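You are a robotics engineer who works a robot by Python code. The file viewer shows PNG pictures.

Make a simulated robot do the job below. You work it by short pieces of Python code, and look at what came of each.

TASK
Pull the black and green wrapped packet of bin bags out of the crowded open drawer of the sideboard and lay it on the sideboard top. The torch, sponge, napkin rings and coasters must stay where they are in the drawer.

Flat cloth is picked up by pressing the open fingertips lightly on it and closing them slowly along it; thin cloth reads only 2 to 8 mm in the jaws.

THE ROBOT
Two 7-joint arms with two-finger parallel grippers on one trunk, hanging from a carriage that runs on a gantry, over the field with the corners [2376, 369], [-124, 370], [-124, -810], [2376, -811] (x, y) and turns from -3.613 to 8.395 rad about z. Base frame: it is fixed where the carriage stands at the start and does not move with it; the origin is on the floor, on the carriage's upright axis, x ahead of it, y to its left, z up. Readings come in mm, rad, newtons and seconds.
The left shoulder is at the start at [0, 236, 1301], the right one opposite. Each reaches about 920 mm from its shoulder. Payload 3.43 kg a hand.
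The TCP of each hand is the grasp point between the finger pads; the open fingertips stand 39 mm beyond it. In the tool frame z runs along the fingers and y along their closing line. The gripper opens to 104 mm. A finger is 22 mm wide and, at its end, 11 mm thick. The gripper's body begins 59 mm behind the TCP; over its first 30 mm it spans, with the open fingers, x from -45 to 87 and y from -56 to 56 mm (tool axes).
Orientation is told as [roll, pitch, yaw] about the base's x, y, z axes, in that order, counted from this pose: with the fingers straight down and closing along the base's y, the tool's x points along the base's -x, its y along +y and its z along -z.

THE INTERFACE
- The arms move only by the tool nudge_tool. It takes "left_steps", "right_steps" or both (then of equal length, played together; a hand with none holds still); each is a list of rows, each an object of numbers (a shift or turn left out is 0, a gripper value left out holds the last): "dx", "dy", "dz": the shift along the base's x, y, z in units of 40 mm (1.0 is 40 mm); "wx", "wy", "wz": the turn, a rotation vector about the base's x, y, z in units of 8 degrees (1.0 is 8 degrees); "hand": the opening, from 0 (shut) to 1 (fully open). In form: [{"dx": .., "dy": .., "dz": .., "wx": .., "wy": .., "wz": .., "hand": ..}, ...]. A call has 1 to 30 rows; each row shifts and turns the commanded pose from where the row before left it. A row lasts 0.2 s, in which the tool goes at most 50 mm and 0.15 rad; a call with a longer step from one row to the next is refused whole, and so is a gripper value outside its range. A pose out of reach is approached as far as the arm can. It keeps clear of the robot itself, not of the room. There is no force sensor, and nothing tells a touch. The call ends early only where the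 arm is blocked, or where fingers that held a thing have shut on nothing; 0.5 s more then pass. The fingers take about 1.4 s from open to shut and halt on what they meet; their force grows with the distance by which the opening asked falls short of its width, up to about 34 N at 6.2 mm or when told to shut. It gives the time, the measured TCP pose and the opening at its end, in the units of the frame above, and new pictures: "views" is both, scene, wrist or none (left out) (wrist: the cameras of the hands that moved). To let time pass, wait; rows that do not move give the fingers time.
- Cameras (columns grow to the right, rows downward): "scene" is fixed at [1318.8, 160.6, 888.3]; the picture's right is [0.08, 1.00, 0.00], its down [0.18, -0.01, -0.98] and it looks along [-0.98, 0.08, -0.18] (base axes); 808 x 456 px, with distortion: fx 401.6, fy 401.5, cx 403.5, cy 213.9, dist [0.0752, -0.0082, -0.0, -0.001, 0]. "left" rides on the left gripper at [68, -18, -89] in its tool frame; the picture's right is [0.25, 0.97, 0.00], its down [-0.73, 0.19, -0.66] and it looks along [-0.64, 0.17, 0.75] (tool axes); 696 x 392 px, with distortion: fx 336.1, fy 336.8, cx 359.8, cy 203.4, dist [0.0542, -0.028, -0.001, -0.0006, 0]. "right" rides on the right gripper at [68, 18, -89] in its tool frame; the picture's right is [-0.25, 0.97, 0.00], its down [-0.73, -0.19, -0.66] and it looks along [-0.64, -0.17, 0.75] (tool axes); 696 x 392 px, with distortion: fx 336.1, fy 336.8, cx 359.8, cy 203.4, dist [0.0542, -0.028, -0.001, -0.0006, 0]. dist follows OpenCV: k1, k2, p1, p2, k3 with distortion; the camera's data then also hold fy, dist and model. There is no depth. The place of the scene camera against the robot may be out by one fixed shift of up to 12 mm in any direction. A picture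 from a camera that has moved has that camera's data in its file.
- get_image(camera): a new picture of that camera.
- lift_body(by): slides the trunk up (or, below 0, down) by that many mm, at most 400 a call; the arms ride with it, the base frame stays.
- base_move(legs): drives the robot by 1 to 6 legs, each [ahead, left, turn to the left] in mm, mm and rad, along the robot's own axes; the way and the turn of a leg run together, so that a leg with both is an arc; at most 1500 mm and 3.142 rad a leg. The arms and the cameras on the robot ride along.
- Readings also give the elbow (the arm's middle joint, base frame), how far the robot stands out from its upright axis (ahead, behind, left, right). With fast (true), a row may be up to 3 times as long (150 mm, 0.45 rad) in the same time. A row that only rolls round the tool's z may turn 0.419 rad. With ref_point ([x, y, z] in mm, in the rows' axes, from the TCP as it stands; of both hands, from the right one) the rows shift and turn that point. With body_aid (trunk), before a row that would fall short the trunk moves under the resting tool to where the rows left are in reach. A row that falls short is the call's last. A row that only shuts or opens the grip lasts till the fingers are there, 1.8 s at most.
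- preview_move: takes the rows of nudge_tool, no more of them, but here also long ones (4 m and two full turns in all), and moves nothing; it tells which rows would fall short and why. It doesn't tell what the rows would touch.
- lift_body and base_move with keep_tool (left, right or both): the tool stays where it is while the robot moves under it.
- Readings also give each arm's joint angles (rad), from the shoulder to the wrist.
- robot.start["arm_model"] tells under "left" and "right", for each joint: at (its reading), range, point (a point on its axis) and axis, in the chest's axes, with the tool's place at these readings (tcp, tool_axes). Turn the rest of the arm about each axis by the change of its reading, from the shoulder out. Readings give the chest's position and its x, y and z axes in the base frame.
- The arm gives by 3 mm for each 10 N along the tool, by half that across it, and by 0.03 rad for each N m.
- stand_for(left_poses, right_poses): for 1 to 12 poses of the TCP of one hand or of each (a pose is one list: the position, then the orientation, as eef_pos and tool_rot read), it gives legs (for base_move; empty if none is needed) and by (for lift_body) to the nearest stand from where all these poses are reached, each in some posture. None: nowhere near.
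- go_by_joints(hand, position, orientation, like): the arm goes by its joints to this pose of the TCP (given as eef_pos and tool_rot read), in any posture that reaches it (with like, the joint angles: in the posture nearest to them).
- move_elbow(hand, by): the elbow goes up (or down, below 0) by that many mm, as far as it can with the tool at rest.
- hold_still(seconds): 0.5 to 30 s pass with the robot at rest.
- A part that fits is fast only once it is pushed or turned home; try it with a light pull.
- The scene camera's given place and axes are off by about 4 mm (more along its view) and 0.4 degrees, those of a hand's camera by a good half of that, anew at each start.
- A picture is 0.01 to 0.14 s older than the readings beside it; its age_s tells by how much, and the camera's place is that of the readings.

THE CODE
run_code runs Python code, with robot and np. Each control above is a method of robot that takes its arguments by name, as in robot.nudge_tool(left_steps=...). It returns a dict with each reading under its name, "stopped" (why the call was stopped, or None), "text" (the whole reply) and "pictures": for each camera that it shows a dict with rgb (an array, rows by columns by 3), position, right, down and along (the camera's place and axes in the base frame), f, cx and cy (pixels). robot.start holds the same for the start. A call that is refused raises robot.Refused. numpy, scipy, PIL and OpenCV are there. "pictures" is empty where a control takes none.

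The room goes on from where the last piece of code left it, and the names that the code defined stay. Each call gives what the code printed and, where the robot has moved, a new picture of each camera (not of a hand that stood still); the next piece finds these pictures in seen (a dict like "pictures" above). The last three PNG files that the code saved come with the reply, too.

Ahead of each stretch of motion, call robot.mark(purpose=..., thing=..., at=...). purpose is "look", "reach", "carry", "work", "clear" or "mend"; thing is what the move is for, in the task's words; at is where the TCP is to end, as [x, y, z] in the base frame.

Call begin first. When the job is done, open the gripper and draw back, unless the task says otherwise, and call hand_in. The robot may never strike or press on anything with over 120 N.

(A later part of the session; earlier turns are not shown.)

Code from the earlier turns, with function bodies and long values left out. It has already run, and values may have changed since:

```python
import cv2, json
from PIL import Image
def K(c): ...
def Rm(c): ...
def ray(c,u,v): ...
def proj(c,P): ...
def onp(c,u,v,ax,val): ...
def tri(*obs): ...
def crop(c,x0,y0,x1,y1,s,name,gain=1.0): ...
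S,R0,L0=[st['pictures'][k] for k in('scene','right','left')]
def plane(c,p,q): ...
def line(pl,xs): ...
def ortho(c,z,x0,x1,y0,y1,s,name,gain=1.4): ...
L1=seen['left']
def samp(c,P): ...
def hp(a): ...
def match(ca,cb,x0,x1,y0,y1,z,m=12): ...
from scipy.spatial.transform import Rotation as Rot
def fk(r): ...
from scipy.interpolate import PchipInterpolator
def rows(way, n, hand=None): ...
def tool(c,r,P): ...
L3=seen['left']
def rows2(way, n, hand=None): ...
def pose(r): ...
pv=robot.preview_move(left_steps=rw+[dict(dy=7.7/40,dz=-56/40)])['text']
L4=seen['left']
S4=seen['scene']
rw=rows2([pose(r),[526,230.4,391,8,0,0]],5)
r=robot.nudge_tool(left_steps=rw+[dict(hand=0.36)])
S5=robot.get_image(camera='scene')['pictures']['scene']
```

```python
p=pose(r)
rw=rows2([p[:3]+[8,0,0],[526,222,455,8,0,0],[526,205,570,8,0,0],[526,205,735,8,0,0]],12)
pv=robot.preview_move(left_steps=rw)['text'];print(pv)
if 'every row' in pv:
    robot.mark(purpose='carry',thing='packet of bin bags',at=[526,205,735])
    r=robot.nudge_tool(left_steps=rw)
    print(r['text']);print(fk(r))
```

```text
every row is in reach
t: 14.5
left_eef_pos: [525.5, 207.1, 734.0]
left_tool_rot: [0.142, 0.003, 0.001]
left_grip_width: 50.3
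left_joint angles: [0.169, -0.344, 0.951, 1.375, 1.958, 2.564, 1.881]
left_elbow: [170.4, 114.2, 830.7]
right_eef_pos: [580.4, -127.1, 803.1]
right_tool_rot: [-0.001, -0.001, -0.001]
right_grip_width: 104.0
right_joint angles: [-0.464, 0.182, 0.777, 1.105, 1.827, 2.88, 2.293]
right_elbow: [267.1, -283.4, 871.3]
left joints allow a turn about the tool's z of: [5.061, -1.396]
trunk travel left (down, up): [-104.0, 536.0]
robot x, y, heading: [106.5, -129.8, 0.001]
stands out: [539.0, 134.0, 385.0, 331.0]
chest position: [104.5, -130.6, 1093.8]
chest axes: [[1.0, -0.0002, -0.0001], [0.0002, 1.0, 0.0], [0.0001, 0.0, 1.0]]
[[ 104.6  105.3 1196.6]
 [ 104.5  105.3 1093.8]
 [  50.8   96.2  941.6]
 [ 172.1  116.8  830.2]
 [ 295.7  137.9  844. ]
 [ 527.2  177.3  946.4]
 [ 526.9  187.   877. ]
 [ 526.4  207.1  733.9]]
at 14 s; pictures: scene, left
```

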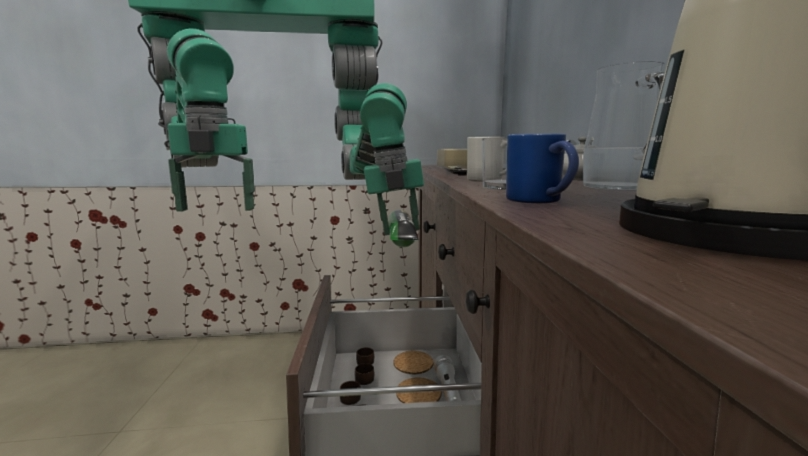

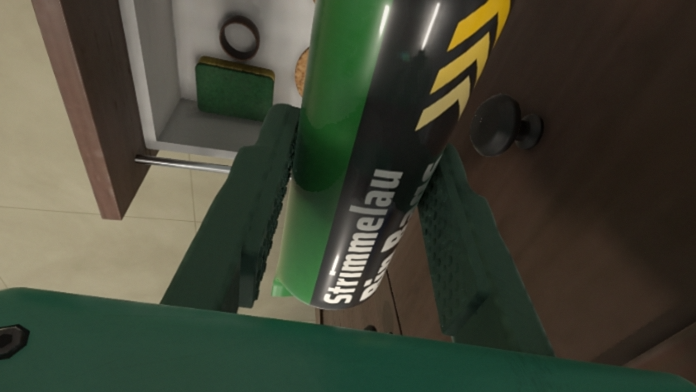

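```python
robot.mark(purpose='carry',thing='packet of bin bags',at=[526,207,990])
r=robot.lift_body(by=255)
print(r['text'])
L6=robot.get_image(camera='left')['pictures']['left']
if r['stopped'] is None and r['left_eef_pos'][2]>980 and r['left_grip_width']>45:
    robot.mark(purpose='carry',thing='packet of bin bags',at=[676,372,990])
    r=robot.base_move(legs=[[150,165,0]])
    print(r['text']);print(fk(r))
```

```text
t: 18.0
left_eef_pos: [526.5, 206.2, 988.5]
left_tool_rot: [0.142, 0.003, 0.001]
left_grip_width: 50.3
left_joint angles: [0.169, -0.379, 1.03, 1.325, 1.97, 2.548, 1.895]
left_elbow: [170.9, 118.0, 1087.7]
right_eef_pos: [579.9, -128.0, 1056.3]
right_tool_rot: [-0.001, -0.001, -0.001]
right_grip_width: 104.0
right_joint angles: [-0.464, 0.157, 0.853, 1.047, 1.857, 2.848, 2.321]
right_elbow: [263.8, -283.7, 1129.5]
trunk travel left (down, up): [-359.0, 281.0]
robot x, y, heading: [106.4, -129.8, 0.001]
stands out: [540.0, 140.0, 385.0, 331.0]
chest position: [103.9, -130.8, 1343.7]
chest axes: [[1.0, -0.0001, -0.0001], [0.0001, 1.0, -0.0001], [0.0001, 0.0001, 1.0]]
t: 20.0
left_eef_pos: [673.3, 372.8, 989.2]
left_tool_rot: [0.142, 0.003, 0.001]
left_grip_width: 50.3
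left_joint angles: [0.168, -0.38, 1.031, 1.325, 1.969, 2.55, 1.894]
left_elbow: [317.1, 280.1, 1086.5]
right_eef_pos: [728.8, 36.9, 1058.9]
right_tool_rot: [-0.001, -0.001, -0.001]
right_grip_width: 104.0
right_joint angles: [-0.464, 0.157, 0.855, 1.047, 1.857, 2.85, 2.321]
right_elbow: [415.8, -119.7, 1131.3]
trunk travel left (down, up): [-357.0, 283.0]
robot x, y, heading: [252.0, 34.7, -0.001]
stands out: [540.0, 140.0, 385.0, 331.0]
chest position: [252.1, 34.5, 1344.1]
chest axes: [[1.0, -0.0001, 0.0001], [0.0001, 1.0, 0.0002], [-0.0001, -0.0002, 1.0]]
[[ 252.1  270.4 1446.9]
 [ 252.1  270.4 1344.1]
 [ 193.   260.5 1194. ]
 [ 319.1  281.8 1088.2]
 [ 442.8  302.8 1101.2]
 [ 674.9  342.1 1202.2]
 [ 674.7  351.8 1132.9]
 [ 674.2  372.   989.8]]
at 20 s; pictures: scene, right, left
```

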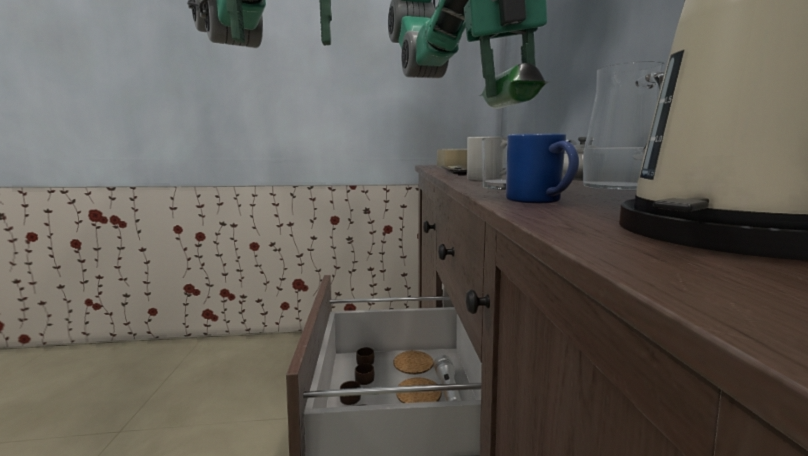

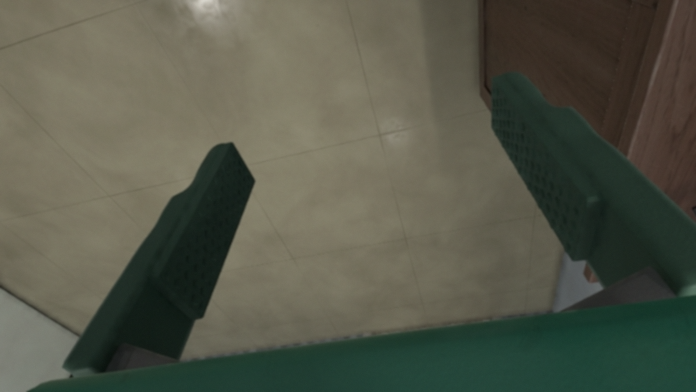

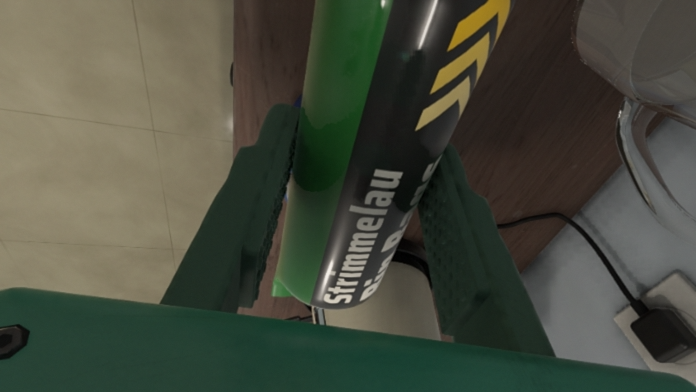

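```python
L7=seen['left'];S7=seen['scene'];r7=r
ortho(L7,800,550,1100,250,800,2,'a.png',2.0)
crop(L7,240,0,696,392,3,'b.png',1.8)
crop(L6,0,0,696,392,2,'c.png',1.6)
print(match(L0,L7,720,790,530,590,800))
print(match(L0,L7,670,730,530,570,800))
print(match(L1,L7,770,815,525,560,800))
print('jug handle outer',[onp(L7,u,v,1,612) for u,v in[(617,125),(640,190),(665,230)]])
print('kettle edges',[onp(L7,u,v,0,930) for u,v in[(313,308),(318,322),(440,330)]])
```

```text
(0.67, array([-2. , -1.4]), (array([753.2, 559. , 800.7]), [0.7, 0.7]))
(0.84, array([-1.2, -1.4]), (array([699.1, 549.3, 800.1]), [0.7, 0.7]))
(0.27, array([ 9.6, -3.2]), (array([818.6, 558.7, 776.9]), [2.5, 2.5]))
jug handle outer [array([685.8, 612. , 859. ]), array([711.1, 612. , 911.4]), array([719.8, 612. , 944.3])]
kettle edges [array([930. , 401.5, 884. ]), array([930. , 406.2, 899.9]), array([930. , 544.1, 908.8])]
at 20 s; pictures: a.png, b.png, c.png
```

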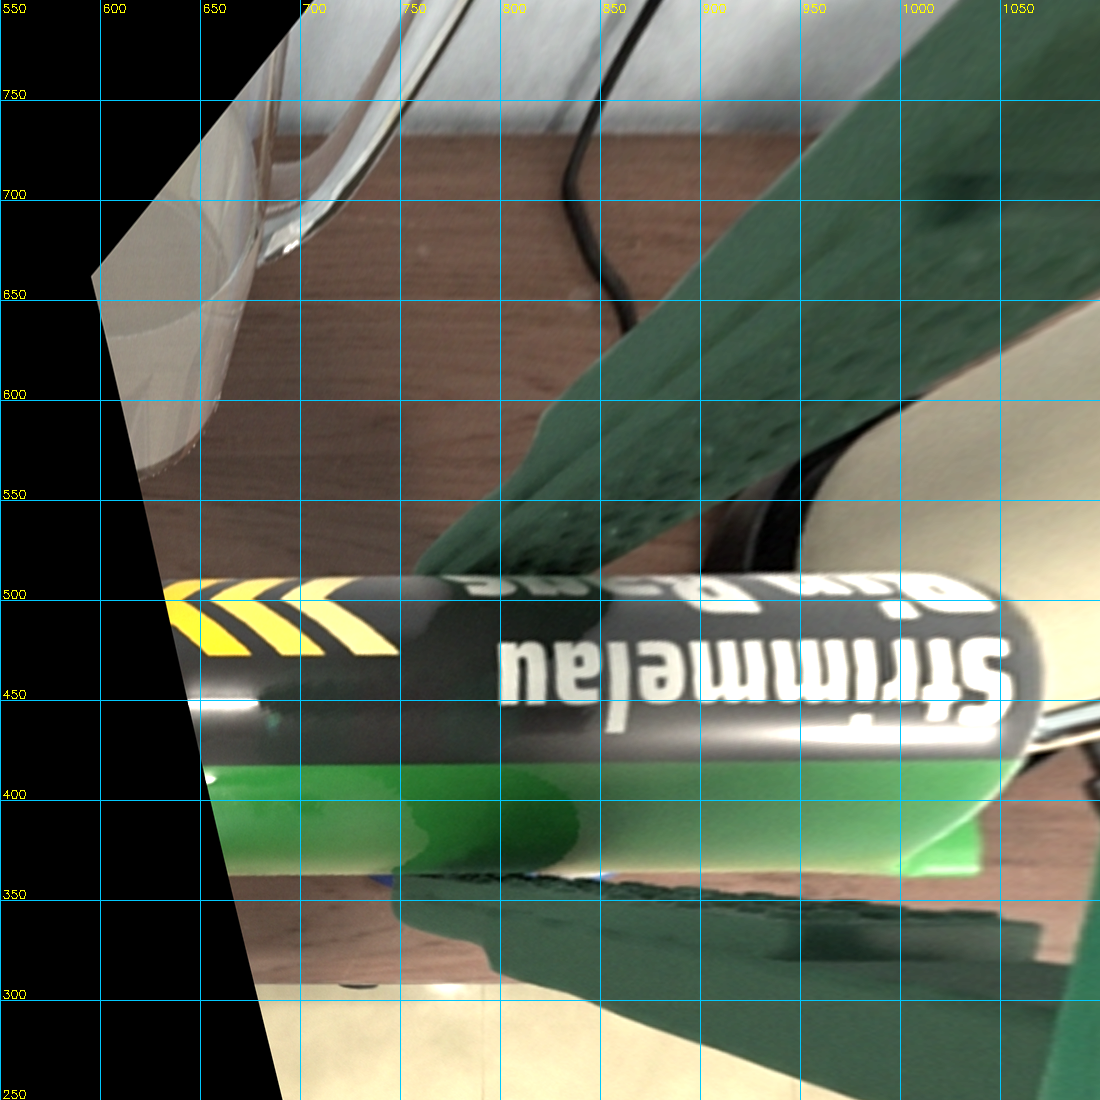

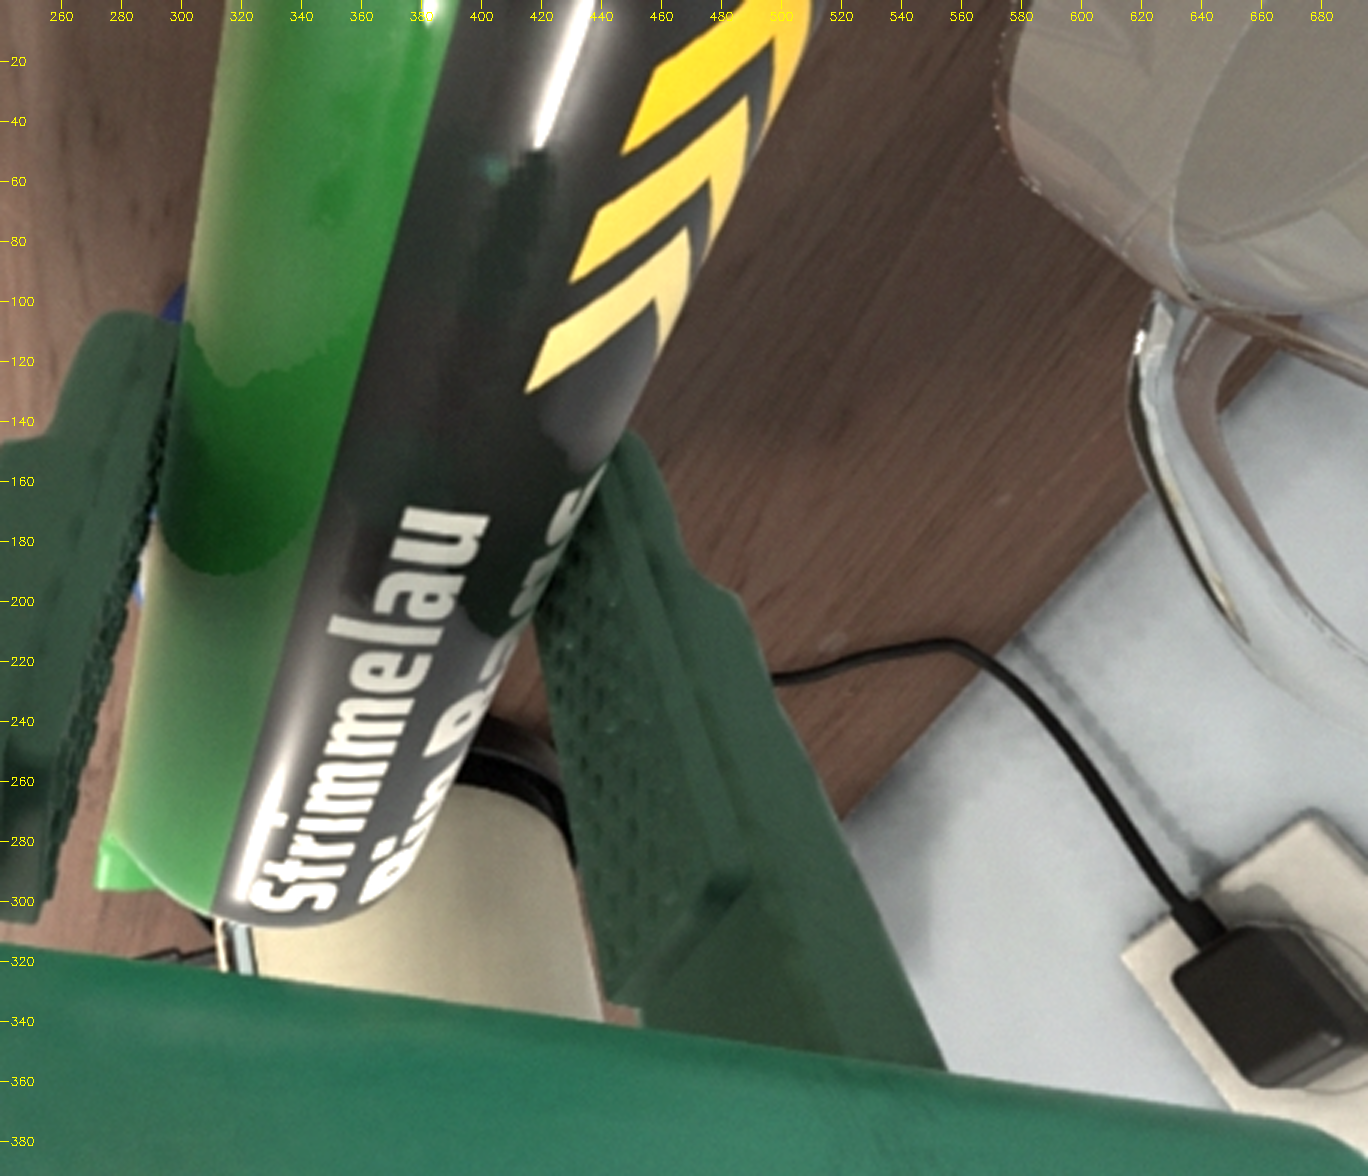

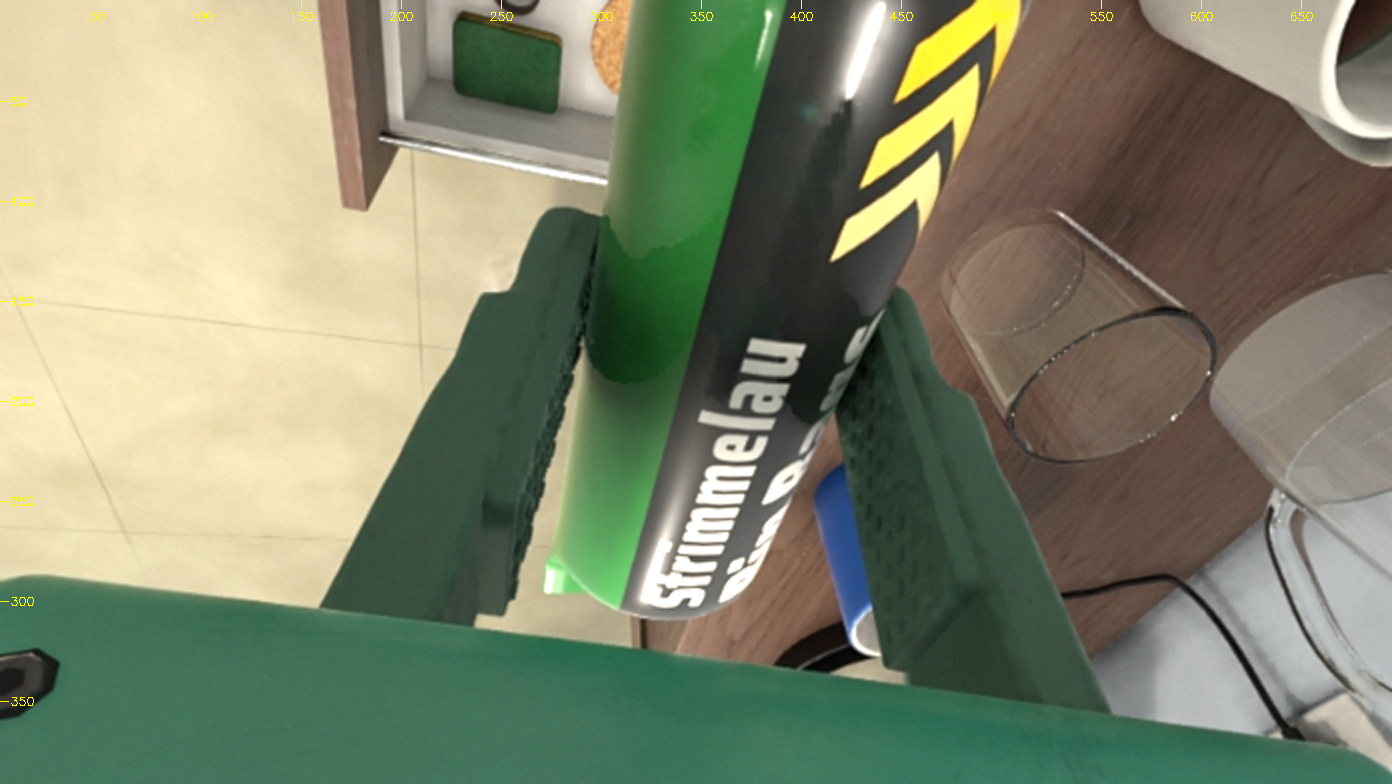

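```python
p=pose(r)
rw=rows2([p[:3]+[8,0,0],[738,460,984,8,0,0],[763,502,942,8,0,0],[765,513,860,8,0,0]],10)
pv=robot.preview_move(left_steps=rw+[dict(dz=-0.5)])['text'];print(pv)
if 'every row' in pv:
    robot.mark(purpose='carry',thing='packet of bin bags',at=[765,513,843])
    r=robot.nudge_tool(left_steps=rw)
    print(r['text']);print(fk(r))
```

```text
every row is in reach
t: 22.5
left_eef_pos: [765.2, 511.4, 859.9]
left_tool_rot: [0.142, 0.003, 0.001]
left_grip_width: 50.3
left_joint angles: [0.391, 0.255, 0.48, 0.885, 2.398, 1.908, 2.135]
left_elbow: [416.4, 340.0, 1090.4]
right_eef_pos: [728.8, 36.9, 1058.7]
right_tool_rot: [-0.001, -0.001, -0.001]
right_grip_width: 104.0
right_joint angles: [-0.464, 0.157, 0.855, 1.045, 1.857, 2.85, 2.321]
right_elbow: [415.8, -119.7, 1131.3]
left joints allow a turn about the tool's z of: [5.236, -0.873]
trunk travel left (down, up): [-357.0, 283.0]
robot x, y, heading: [252.4, 35.0, -0.001]
stands out: [575.0, 95.0, 524.0, 331.0]
chest position: [252.2, 34.6, 1344.1]
chest axes: [[1.0, -0.0001, -0.0002], [0.0001, 1.0, -0.0001], [0.0002, 0.0001, 1.0]]
[[ 252.2  270.5 1446.9]
 [ 252.2  270.5 1344.1]
 [ 289.9  286.1 1187.7]
 [ 415.9  338.  1092.9]
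 [ 528.8  384.5 1061.3]
 [ 765.3  482.  1073.9]
 [ 765.2  491.7 1004.5]
 [ 764.9  511.7  861.4]]
at 23 s; pictures: scene, left
```

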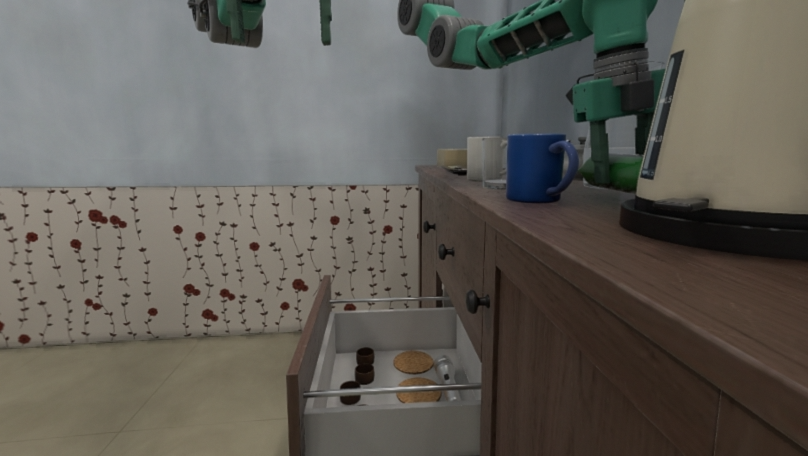

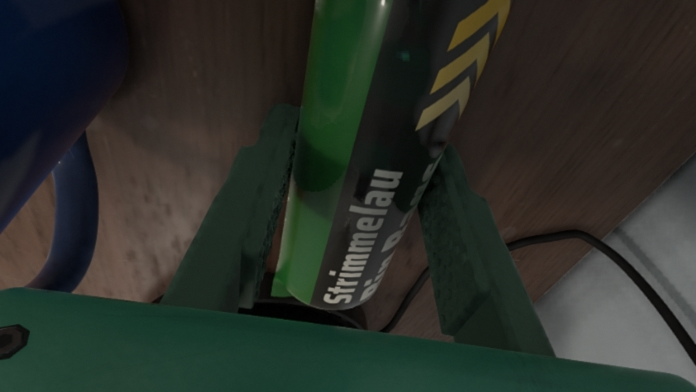

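```python
L8=seen['left'];S8=seen['scene'];r8=r
print(match(L7,L8,740,800,600,680,800))
print(match(L0,L8,745,830,445,475,800,8))
print(match(L0,L8,740,790,570,600,800,8))
print(match(L7,L8,825,855,635,665,800,6))
ortho(L8,800,680,980,380,740,3,'a.png',2.2)
crop(S8,540,60,680,220,6,'b.png',1.8)
```

```text
(0.83, array([-4.2, -3.4]), (array([750.7, 603.7, 832.3]), [1.1, 1.1]))
(0.33, array([-5.8, -4.8]), (array([776.2, 458. , 808.2]), [1.4, 1.4]))
(0.26, array([3.6, 2.2]), (array([769.1, 587.3, 797.9]), [1.1, 1.1]))
(0.85, array([-5.2, -1.8]), (array([878.9, 701.6, 753.5]), [0.0, 0.0]))
at 23 s; pictures: a.png, b.png
```

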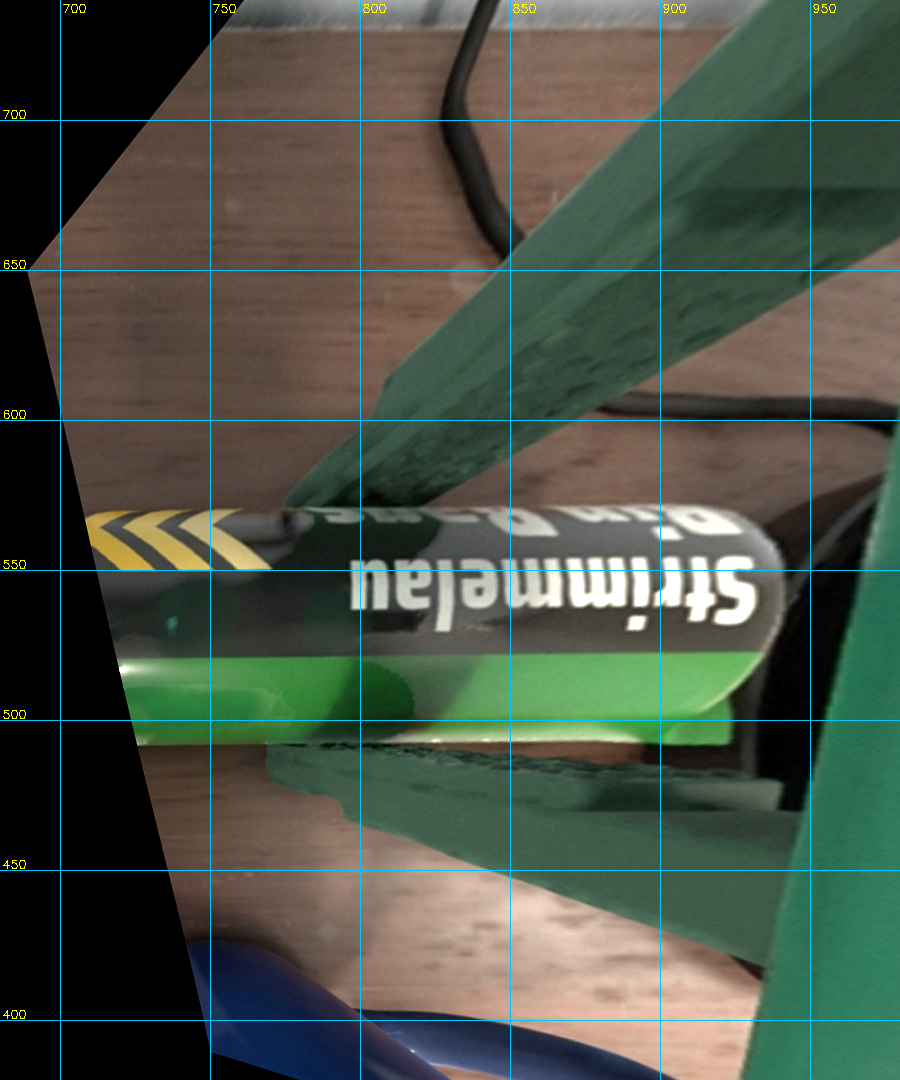

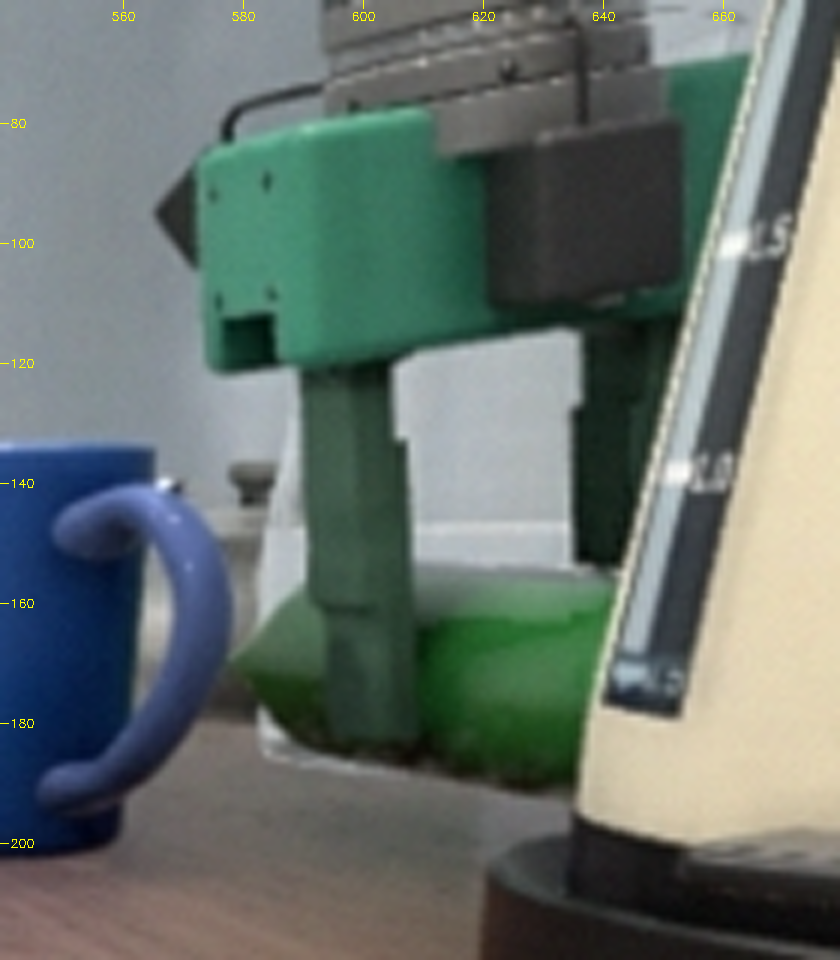

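```python
print(match(L0,L6,510,560,490,560,800,8))
print(match(L1,L6,510,560,490,560,800,8))
print(match(L0,L7,650,700,520,550,800,8))
print(match(L0,L7,680,800,320,345,800,6))
print(match(L1,L7,680,800,320,340,800,6))
print(match(L1,L8,885,925,585,610,800,6))
print(match(L0,L8,815,850,445,455,800,5))
# scene camera: packet underside against the mug's foot
print('mug foot',onp(S8,533,202,0,783),'packet underside',onp(S8,612,187.3,1,514+8))
```

```text
(0.92, array([-1.6,  2.8]), (array([532.7, 523.9, 803.3]), [0.2, 0.2]))
(0.85, array([0.2, 3.4]), (array([533.2, 519.9, 806.6]), [0.1, 0.1]))
(0.92, array([-1. , -1.4]), (array([674.3, 534.3, 800. ]), [0.7, 0.7]))
(0.23, array([-4.6, -4.6]), (array([735.2, 330.7, 802.7]), [2.9, 2.9]))
(0.28, array([-5.2, -2.4]), (array([729.8, 328.5, 810.6]), [0.4, 0.4]))
(0.98, array([-4.2, -6.4]), (array([866.9, 572.5, 824.5]), [0.3, 0.3]))
(0.35, array([-5.4, -5.4]), (array([816.7, 448.3, 810.5]), [1.3, 1.3]))
mug foot [783.  381.8 805.8] packet underside [731.9 522.  818.8]
at 23 s; pictures: none, as the robot has not moved
```

```python
robot.mark(purpose='carry',thing='packet of bin bags',at=[765,513,843])
r=robot.nudge_tool(left_steps=[dict(dz=-6/40),dict(dz=-6/40),dict(dz=-3.5/40),dict(dz=-2/40)])
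print(r['text']);print(fk(r)[-1])
L9=robot.get_image(camera='left')['pictures']['left'];S9=robot.get_image(camera='scene')['pictures']['scene']
g=lambda c:c['rgb'][20:140,405:480].astype('f4').mean(2)
print(cv2.phaseCorrelate(g(L8),g(L9)))
g=lambda c:c['rgb'][170:305,320:400].astype('f4').mean(2)
print(cv2.phaseCorrelate(g(L8),g(L9)))
crop(S9,540,60,680,220,6,'b.png',1.8)
```

```text
t: 23.7
left_eef_pos: [766.6, 512.8, 846.2]
left_tool_rot: [0.144, 0.002, 0.001]
left_grip_width: 50.3
left_joint angles: [0.391, 0.278, 0.443, 0.86, 2.421, 1.855, 2.166]
left_elbow: [416.1, 339.8, 1091.5]
right_eef_pos: [729.0, 37.2, 1058.8]
right_tool_rot: [-0.001, -0.001, -0.001]
right_grip_width: 104.0
right_joint angles: [-0.464, 0.157, 0.853, 1.047, 1.857, 2.848, 2.321]
right_elbow: [415.8, -119.7, 1131.3]
left joints allow a turn about the tool's z of: [5.236, -0.873]
trunk travel left (down, up): [-357.0, 283.0]
robot x, y, heading: [252.3, 35.0, -0.001]
stands out: [578.0, 95.0, 525.0, 331.0]
chest position: [252.4, 34.9, 1344.2]
chest axes: [[1.0, -0.0001, 0.0], [0.0001, 1.0, 0.0002], [0.0, -0.0002, 1.0]]
[765.9 513.1 846.2]
((0.7377280848256689, 0.09555482725414066), 0.9848603282504611)
((0.15534332763578362, 0.5269030653751798), 0.971972897141068)
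at 24 s; pictures: scene, left, b.png
```

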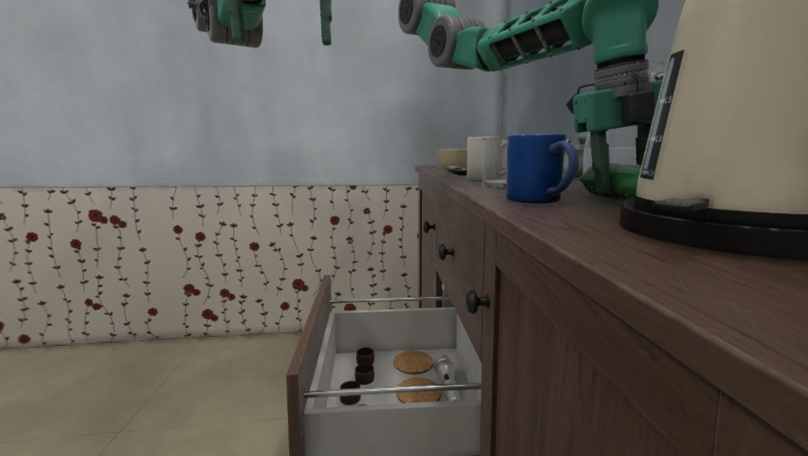

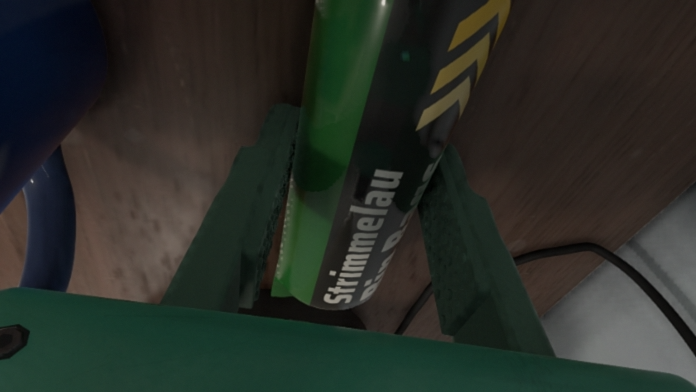

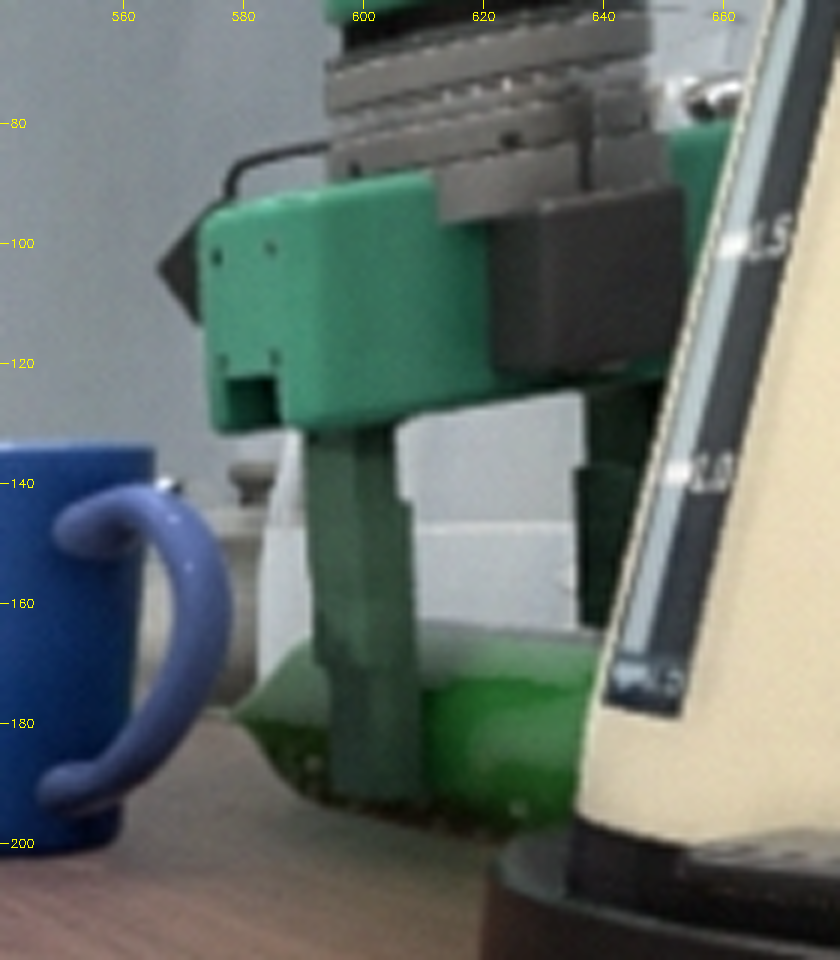

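```python
robot.mark(purpose='clear',thing='packet of bin bags',at=[765,513,846])
r=robot.nudge_tool(left_steps=[dict(dz=2/40,hand=0.46),dict(dz=0.5/40,hand=0.52),dict(dz=0.5/40,hand=0.58),dict(dz=0.5/40,hand=0.66),dict(hand=0.66)])
print(r['text'])
```

```text
t: 25.6
left_eef_pos: [765.4, 513.1, 845.7]
left_tool_rot: [0.142, 0.003, 0.001]
left_grip_width: 68.4
left_joint angles: [0.393, 0.274, 0.445, 0.864, 2.423, 1.857, 2.162]
left_elbow: [414.1, 337.9, 1095.0]
right_eef_pos: [729.0, 37.0, 1058.9]
right_tool_rot: [-0.001, -0.001, -0.001]
right_grip_width: 104.0
right_joint angles: [-0.464, 0.157, 0.855, 1.045, 1.857, 2.85, 2.321]
right_elbow: [415.8, -119.7, 1131.3]
left joints allow a turn about the tool's z of: [5.236, -0.873]
trunk travel left (down, up): [-357.0, 283.0]
robot x, y, heading: [252.4, 35.0, -0.001]
stands out: [576.0, 95.0, 527.0, 331.0]
chest position: [252.4, 34.7, 1344.1]
chest axes: [[1.0, -0.0001, 0.0], [0.0001, 1.0, 0.0], [0.0, 0.0, 1.0]]
at 26 s; pictures: scene, left
```

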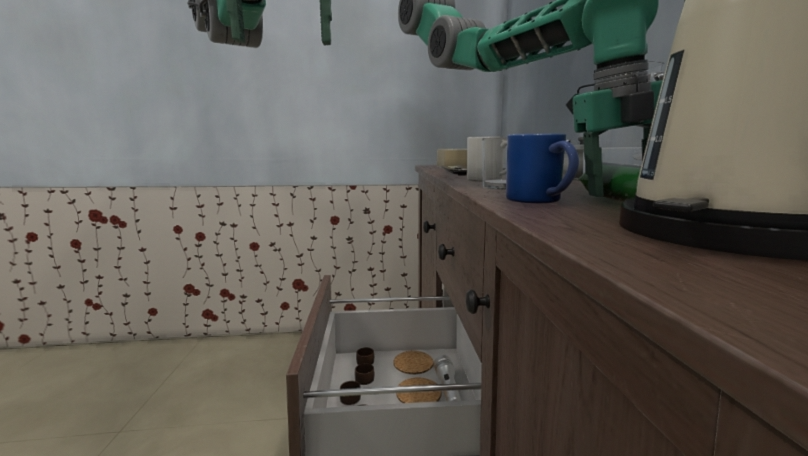

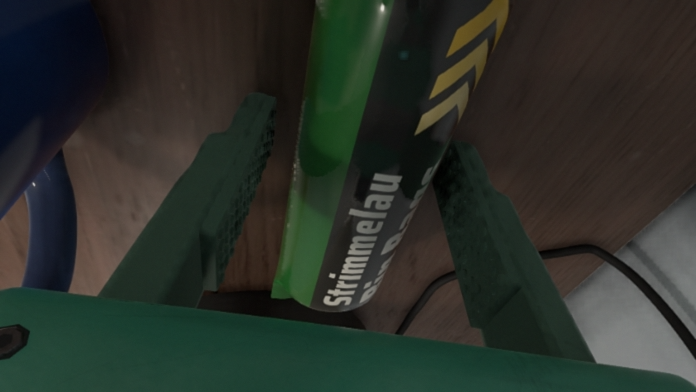

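```python
p=pose(r)
rw=rows2([p[:3]+[8,0,0],[765,505,905,8,0,0],[758,494,965,8,0,0],[725,455,1015,8,0,0]],9)
for w in rw[-2:]: w['hand']=1.0
pv=robot.preview_move(left_steps=rw)['text'];print(pv)
if 'every row' in pv:
    robot.mark(purpose='clear',thing='packet of bin bags',at=[725,455,1015])
    r=robot.nudge_tool(left_steps=rw)
    print(r['text'])
import time
La=robot.get_image(camera='left')['pictures']['left'];time.sleep(2)
Lb=robot.get_image(camera='left')['pictures']['left'];Sb=robot.get_image(camera='scene')['pictures']['scene']
Image.fromarray(np.vstack([La['rgb'],Lb['rgb']])).save('a.png')
a=np.hstack([S['rgb'][320:420,320:480],Sb['rgb'][320:420,320:480]]);b=np.hstack([S['rgb'][120:220,430:590],Sb['rgb'][120:220,430:590]])
Image.fromarray(np.clip(cv2.resize(np.vstack([a,b]),None,fx=4,fy=4,interpolation=cv2.INTER_CUBIC)*1.6,0,255).astype('u1')).save('b.png')
ortho(Lb,828,620,980,330,740,2,'c.png',1.8)
```

```text
every row is in reach
t: 28.1
left_eef_pos: [725.3, 454.3, 1013.6]
left_tool_rot: [0.141, 0.007, 0.001]
left_grip_width: 103.9
left_joint angles: [0.314, -0.059, 0.935, 1.103, 1.995, 2.52, 1.772]
left_elbow: [386.4, 310.9, 1109.5]
right_eef_pos: [729.0, 37.0, 1058.8]
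right_tool_rot: [-0.001, -0.001, -0.001]
right_grip_width: 104.0
right_joint angles: [-0.464, 0.169, 0.815, 1.077, 1.848, 2.859, 2.313]
right_elbow: [418.5, -120.6, 1129.1]
left joints allow a turn about the tool's z of: [5.061, -1.396]
trunk travel left (down, up): [-357.0, 283.0]
robot x, y, heading: [252.4, 35.0, -0.001]
stands out: [540.0, 95.0, 489.0, 331.0]
chest position: [252.4, 35.1, 1346.0]
chest axes: [[1.0, -0.0001, 0.0], [0.0001, 1.0, 0.0], [0.0, 0.0, 1.0]]
at 28 s; pictures: scene, left, a.png, b.png, c.png
```

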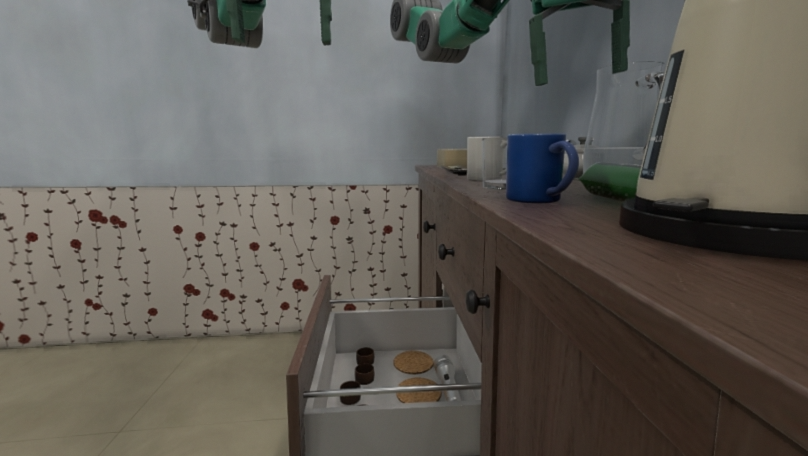

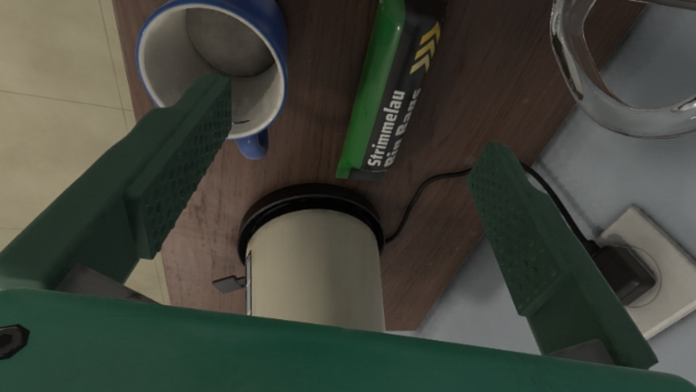

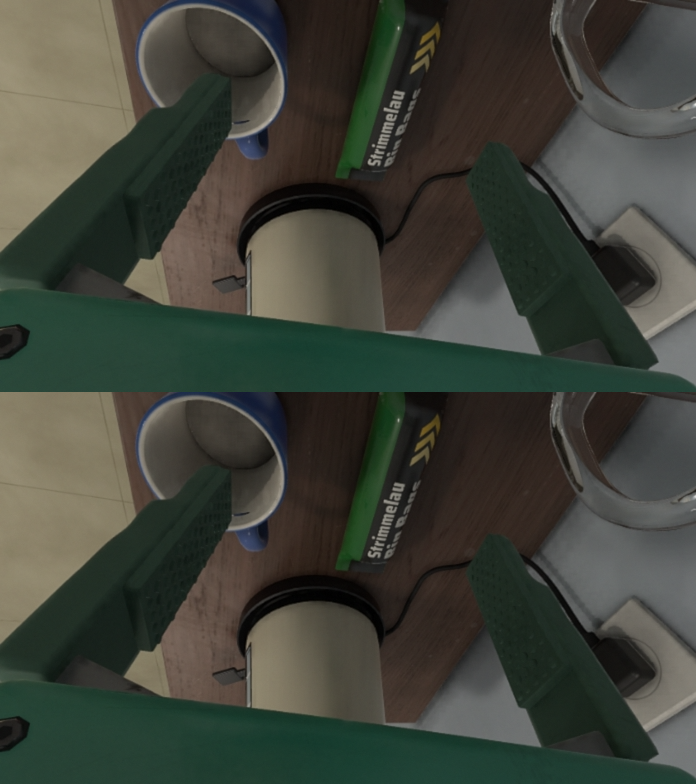

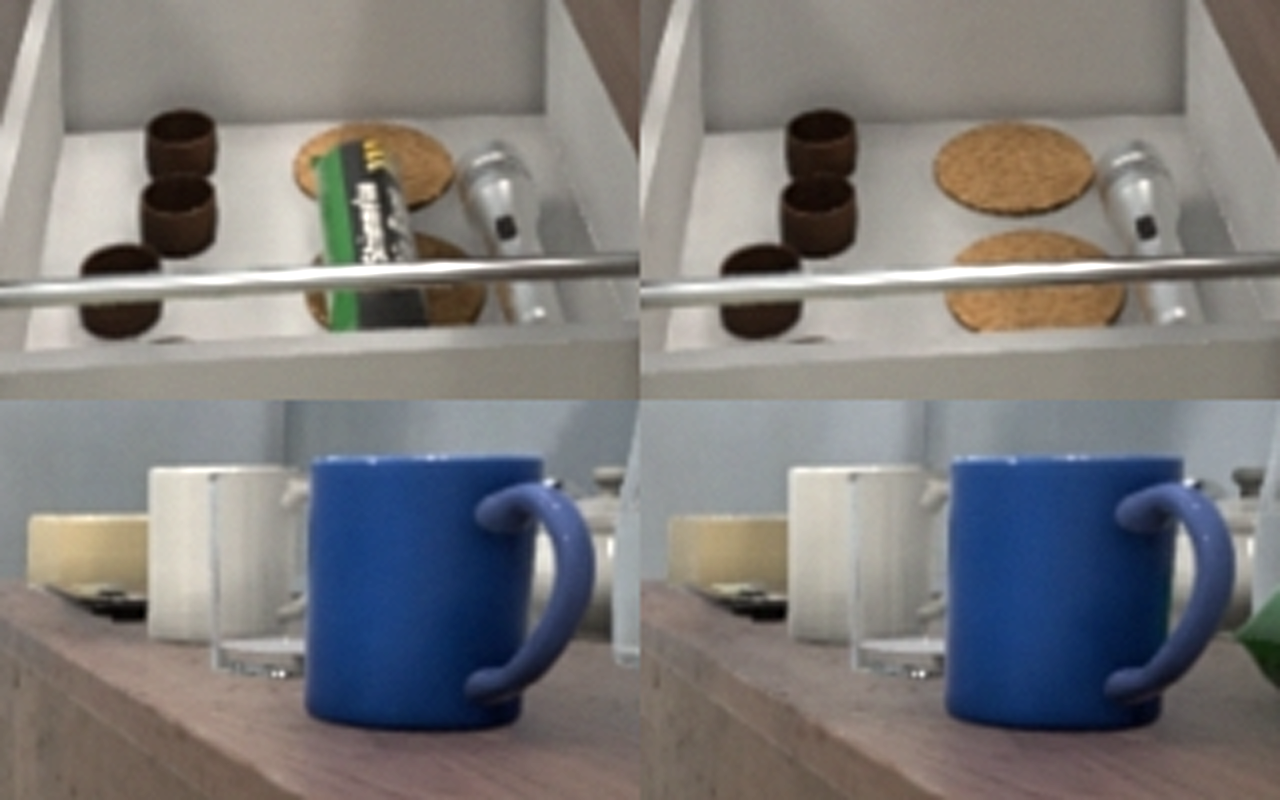

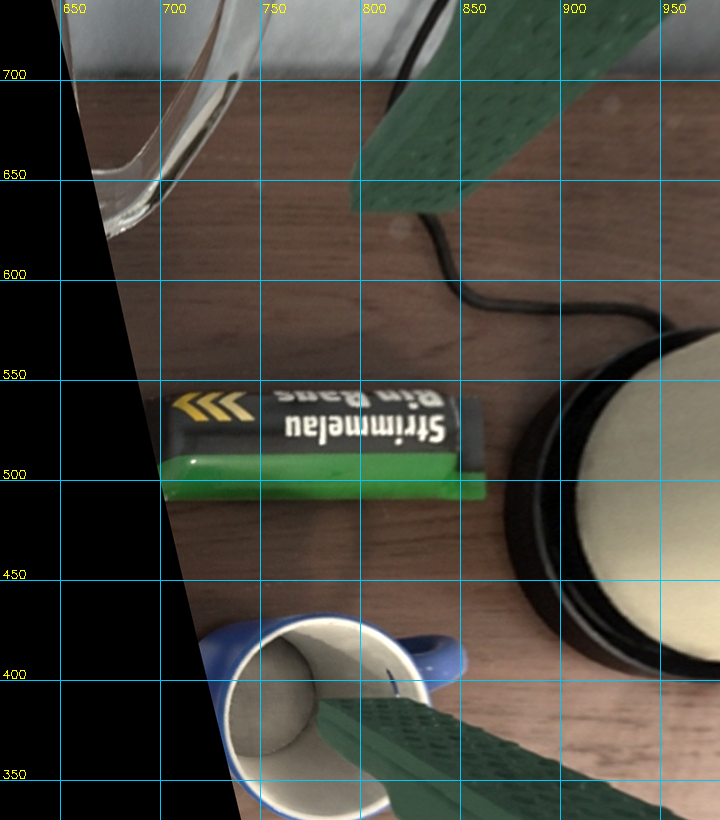

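Request:
hand_in()

```text
Handed in.
```

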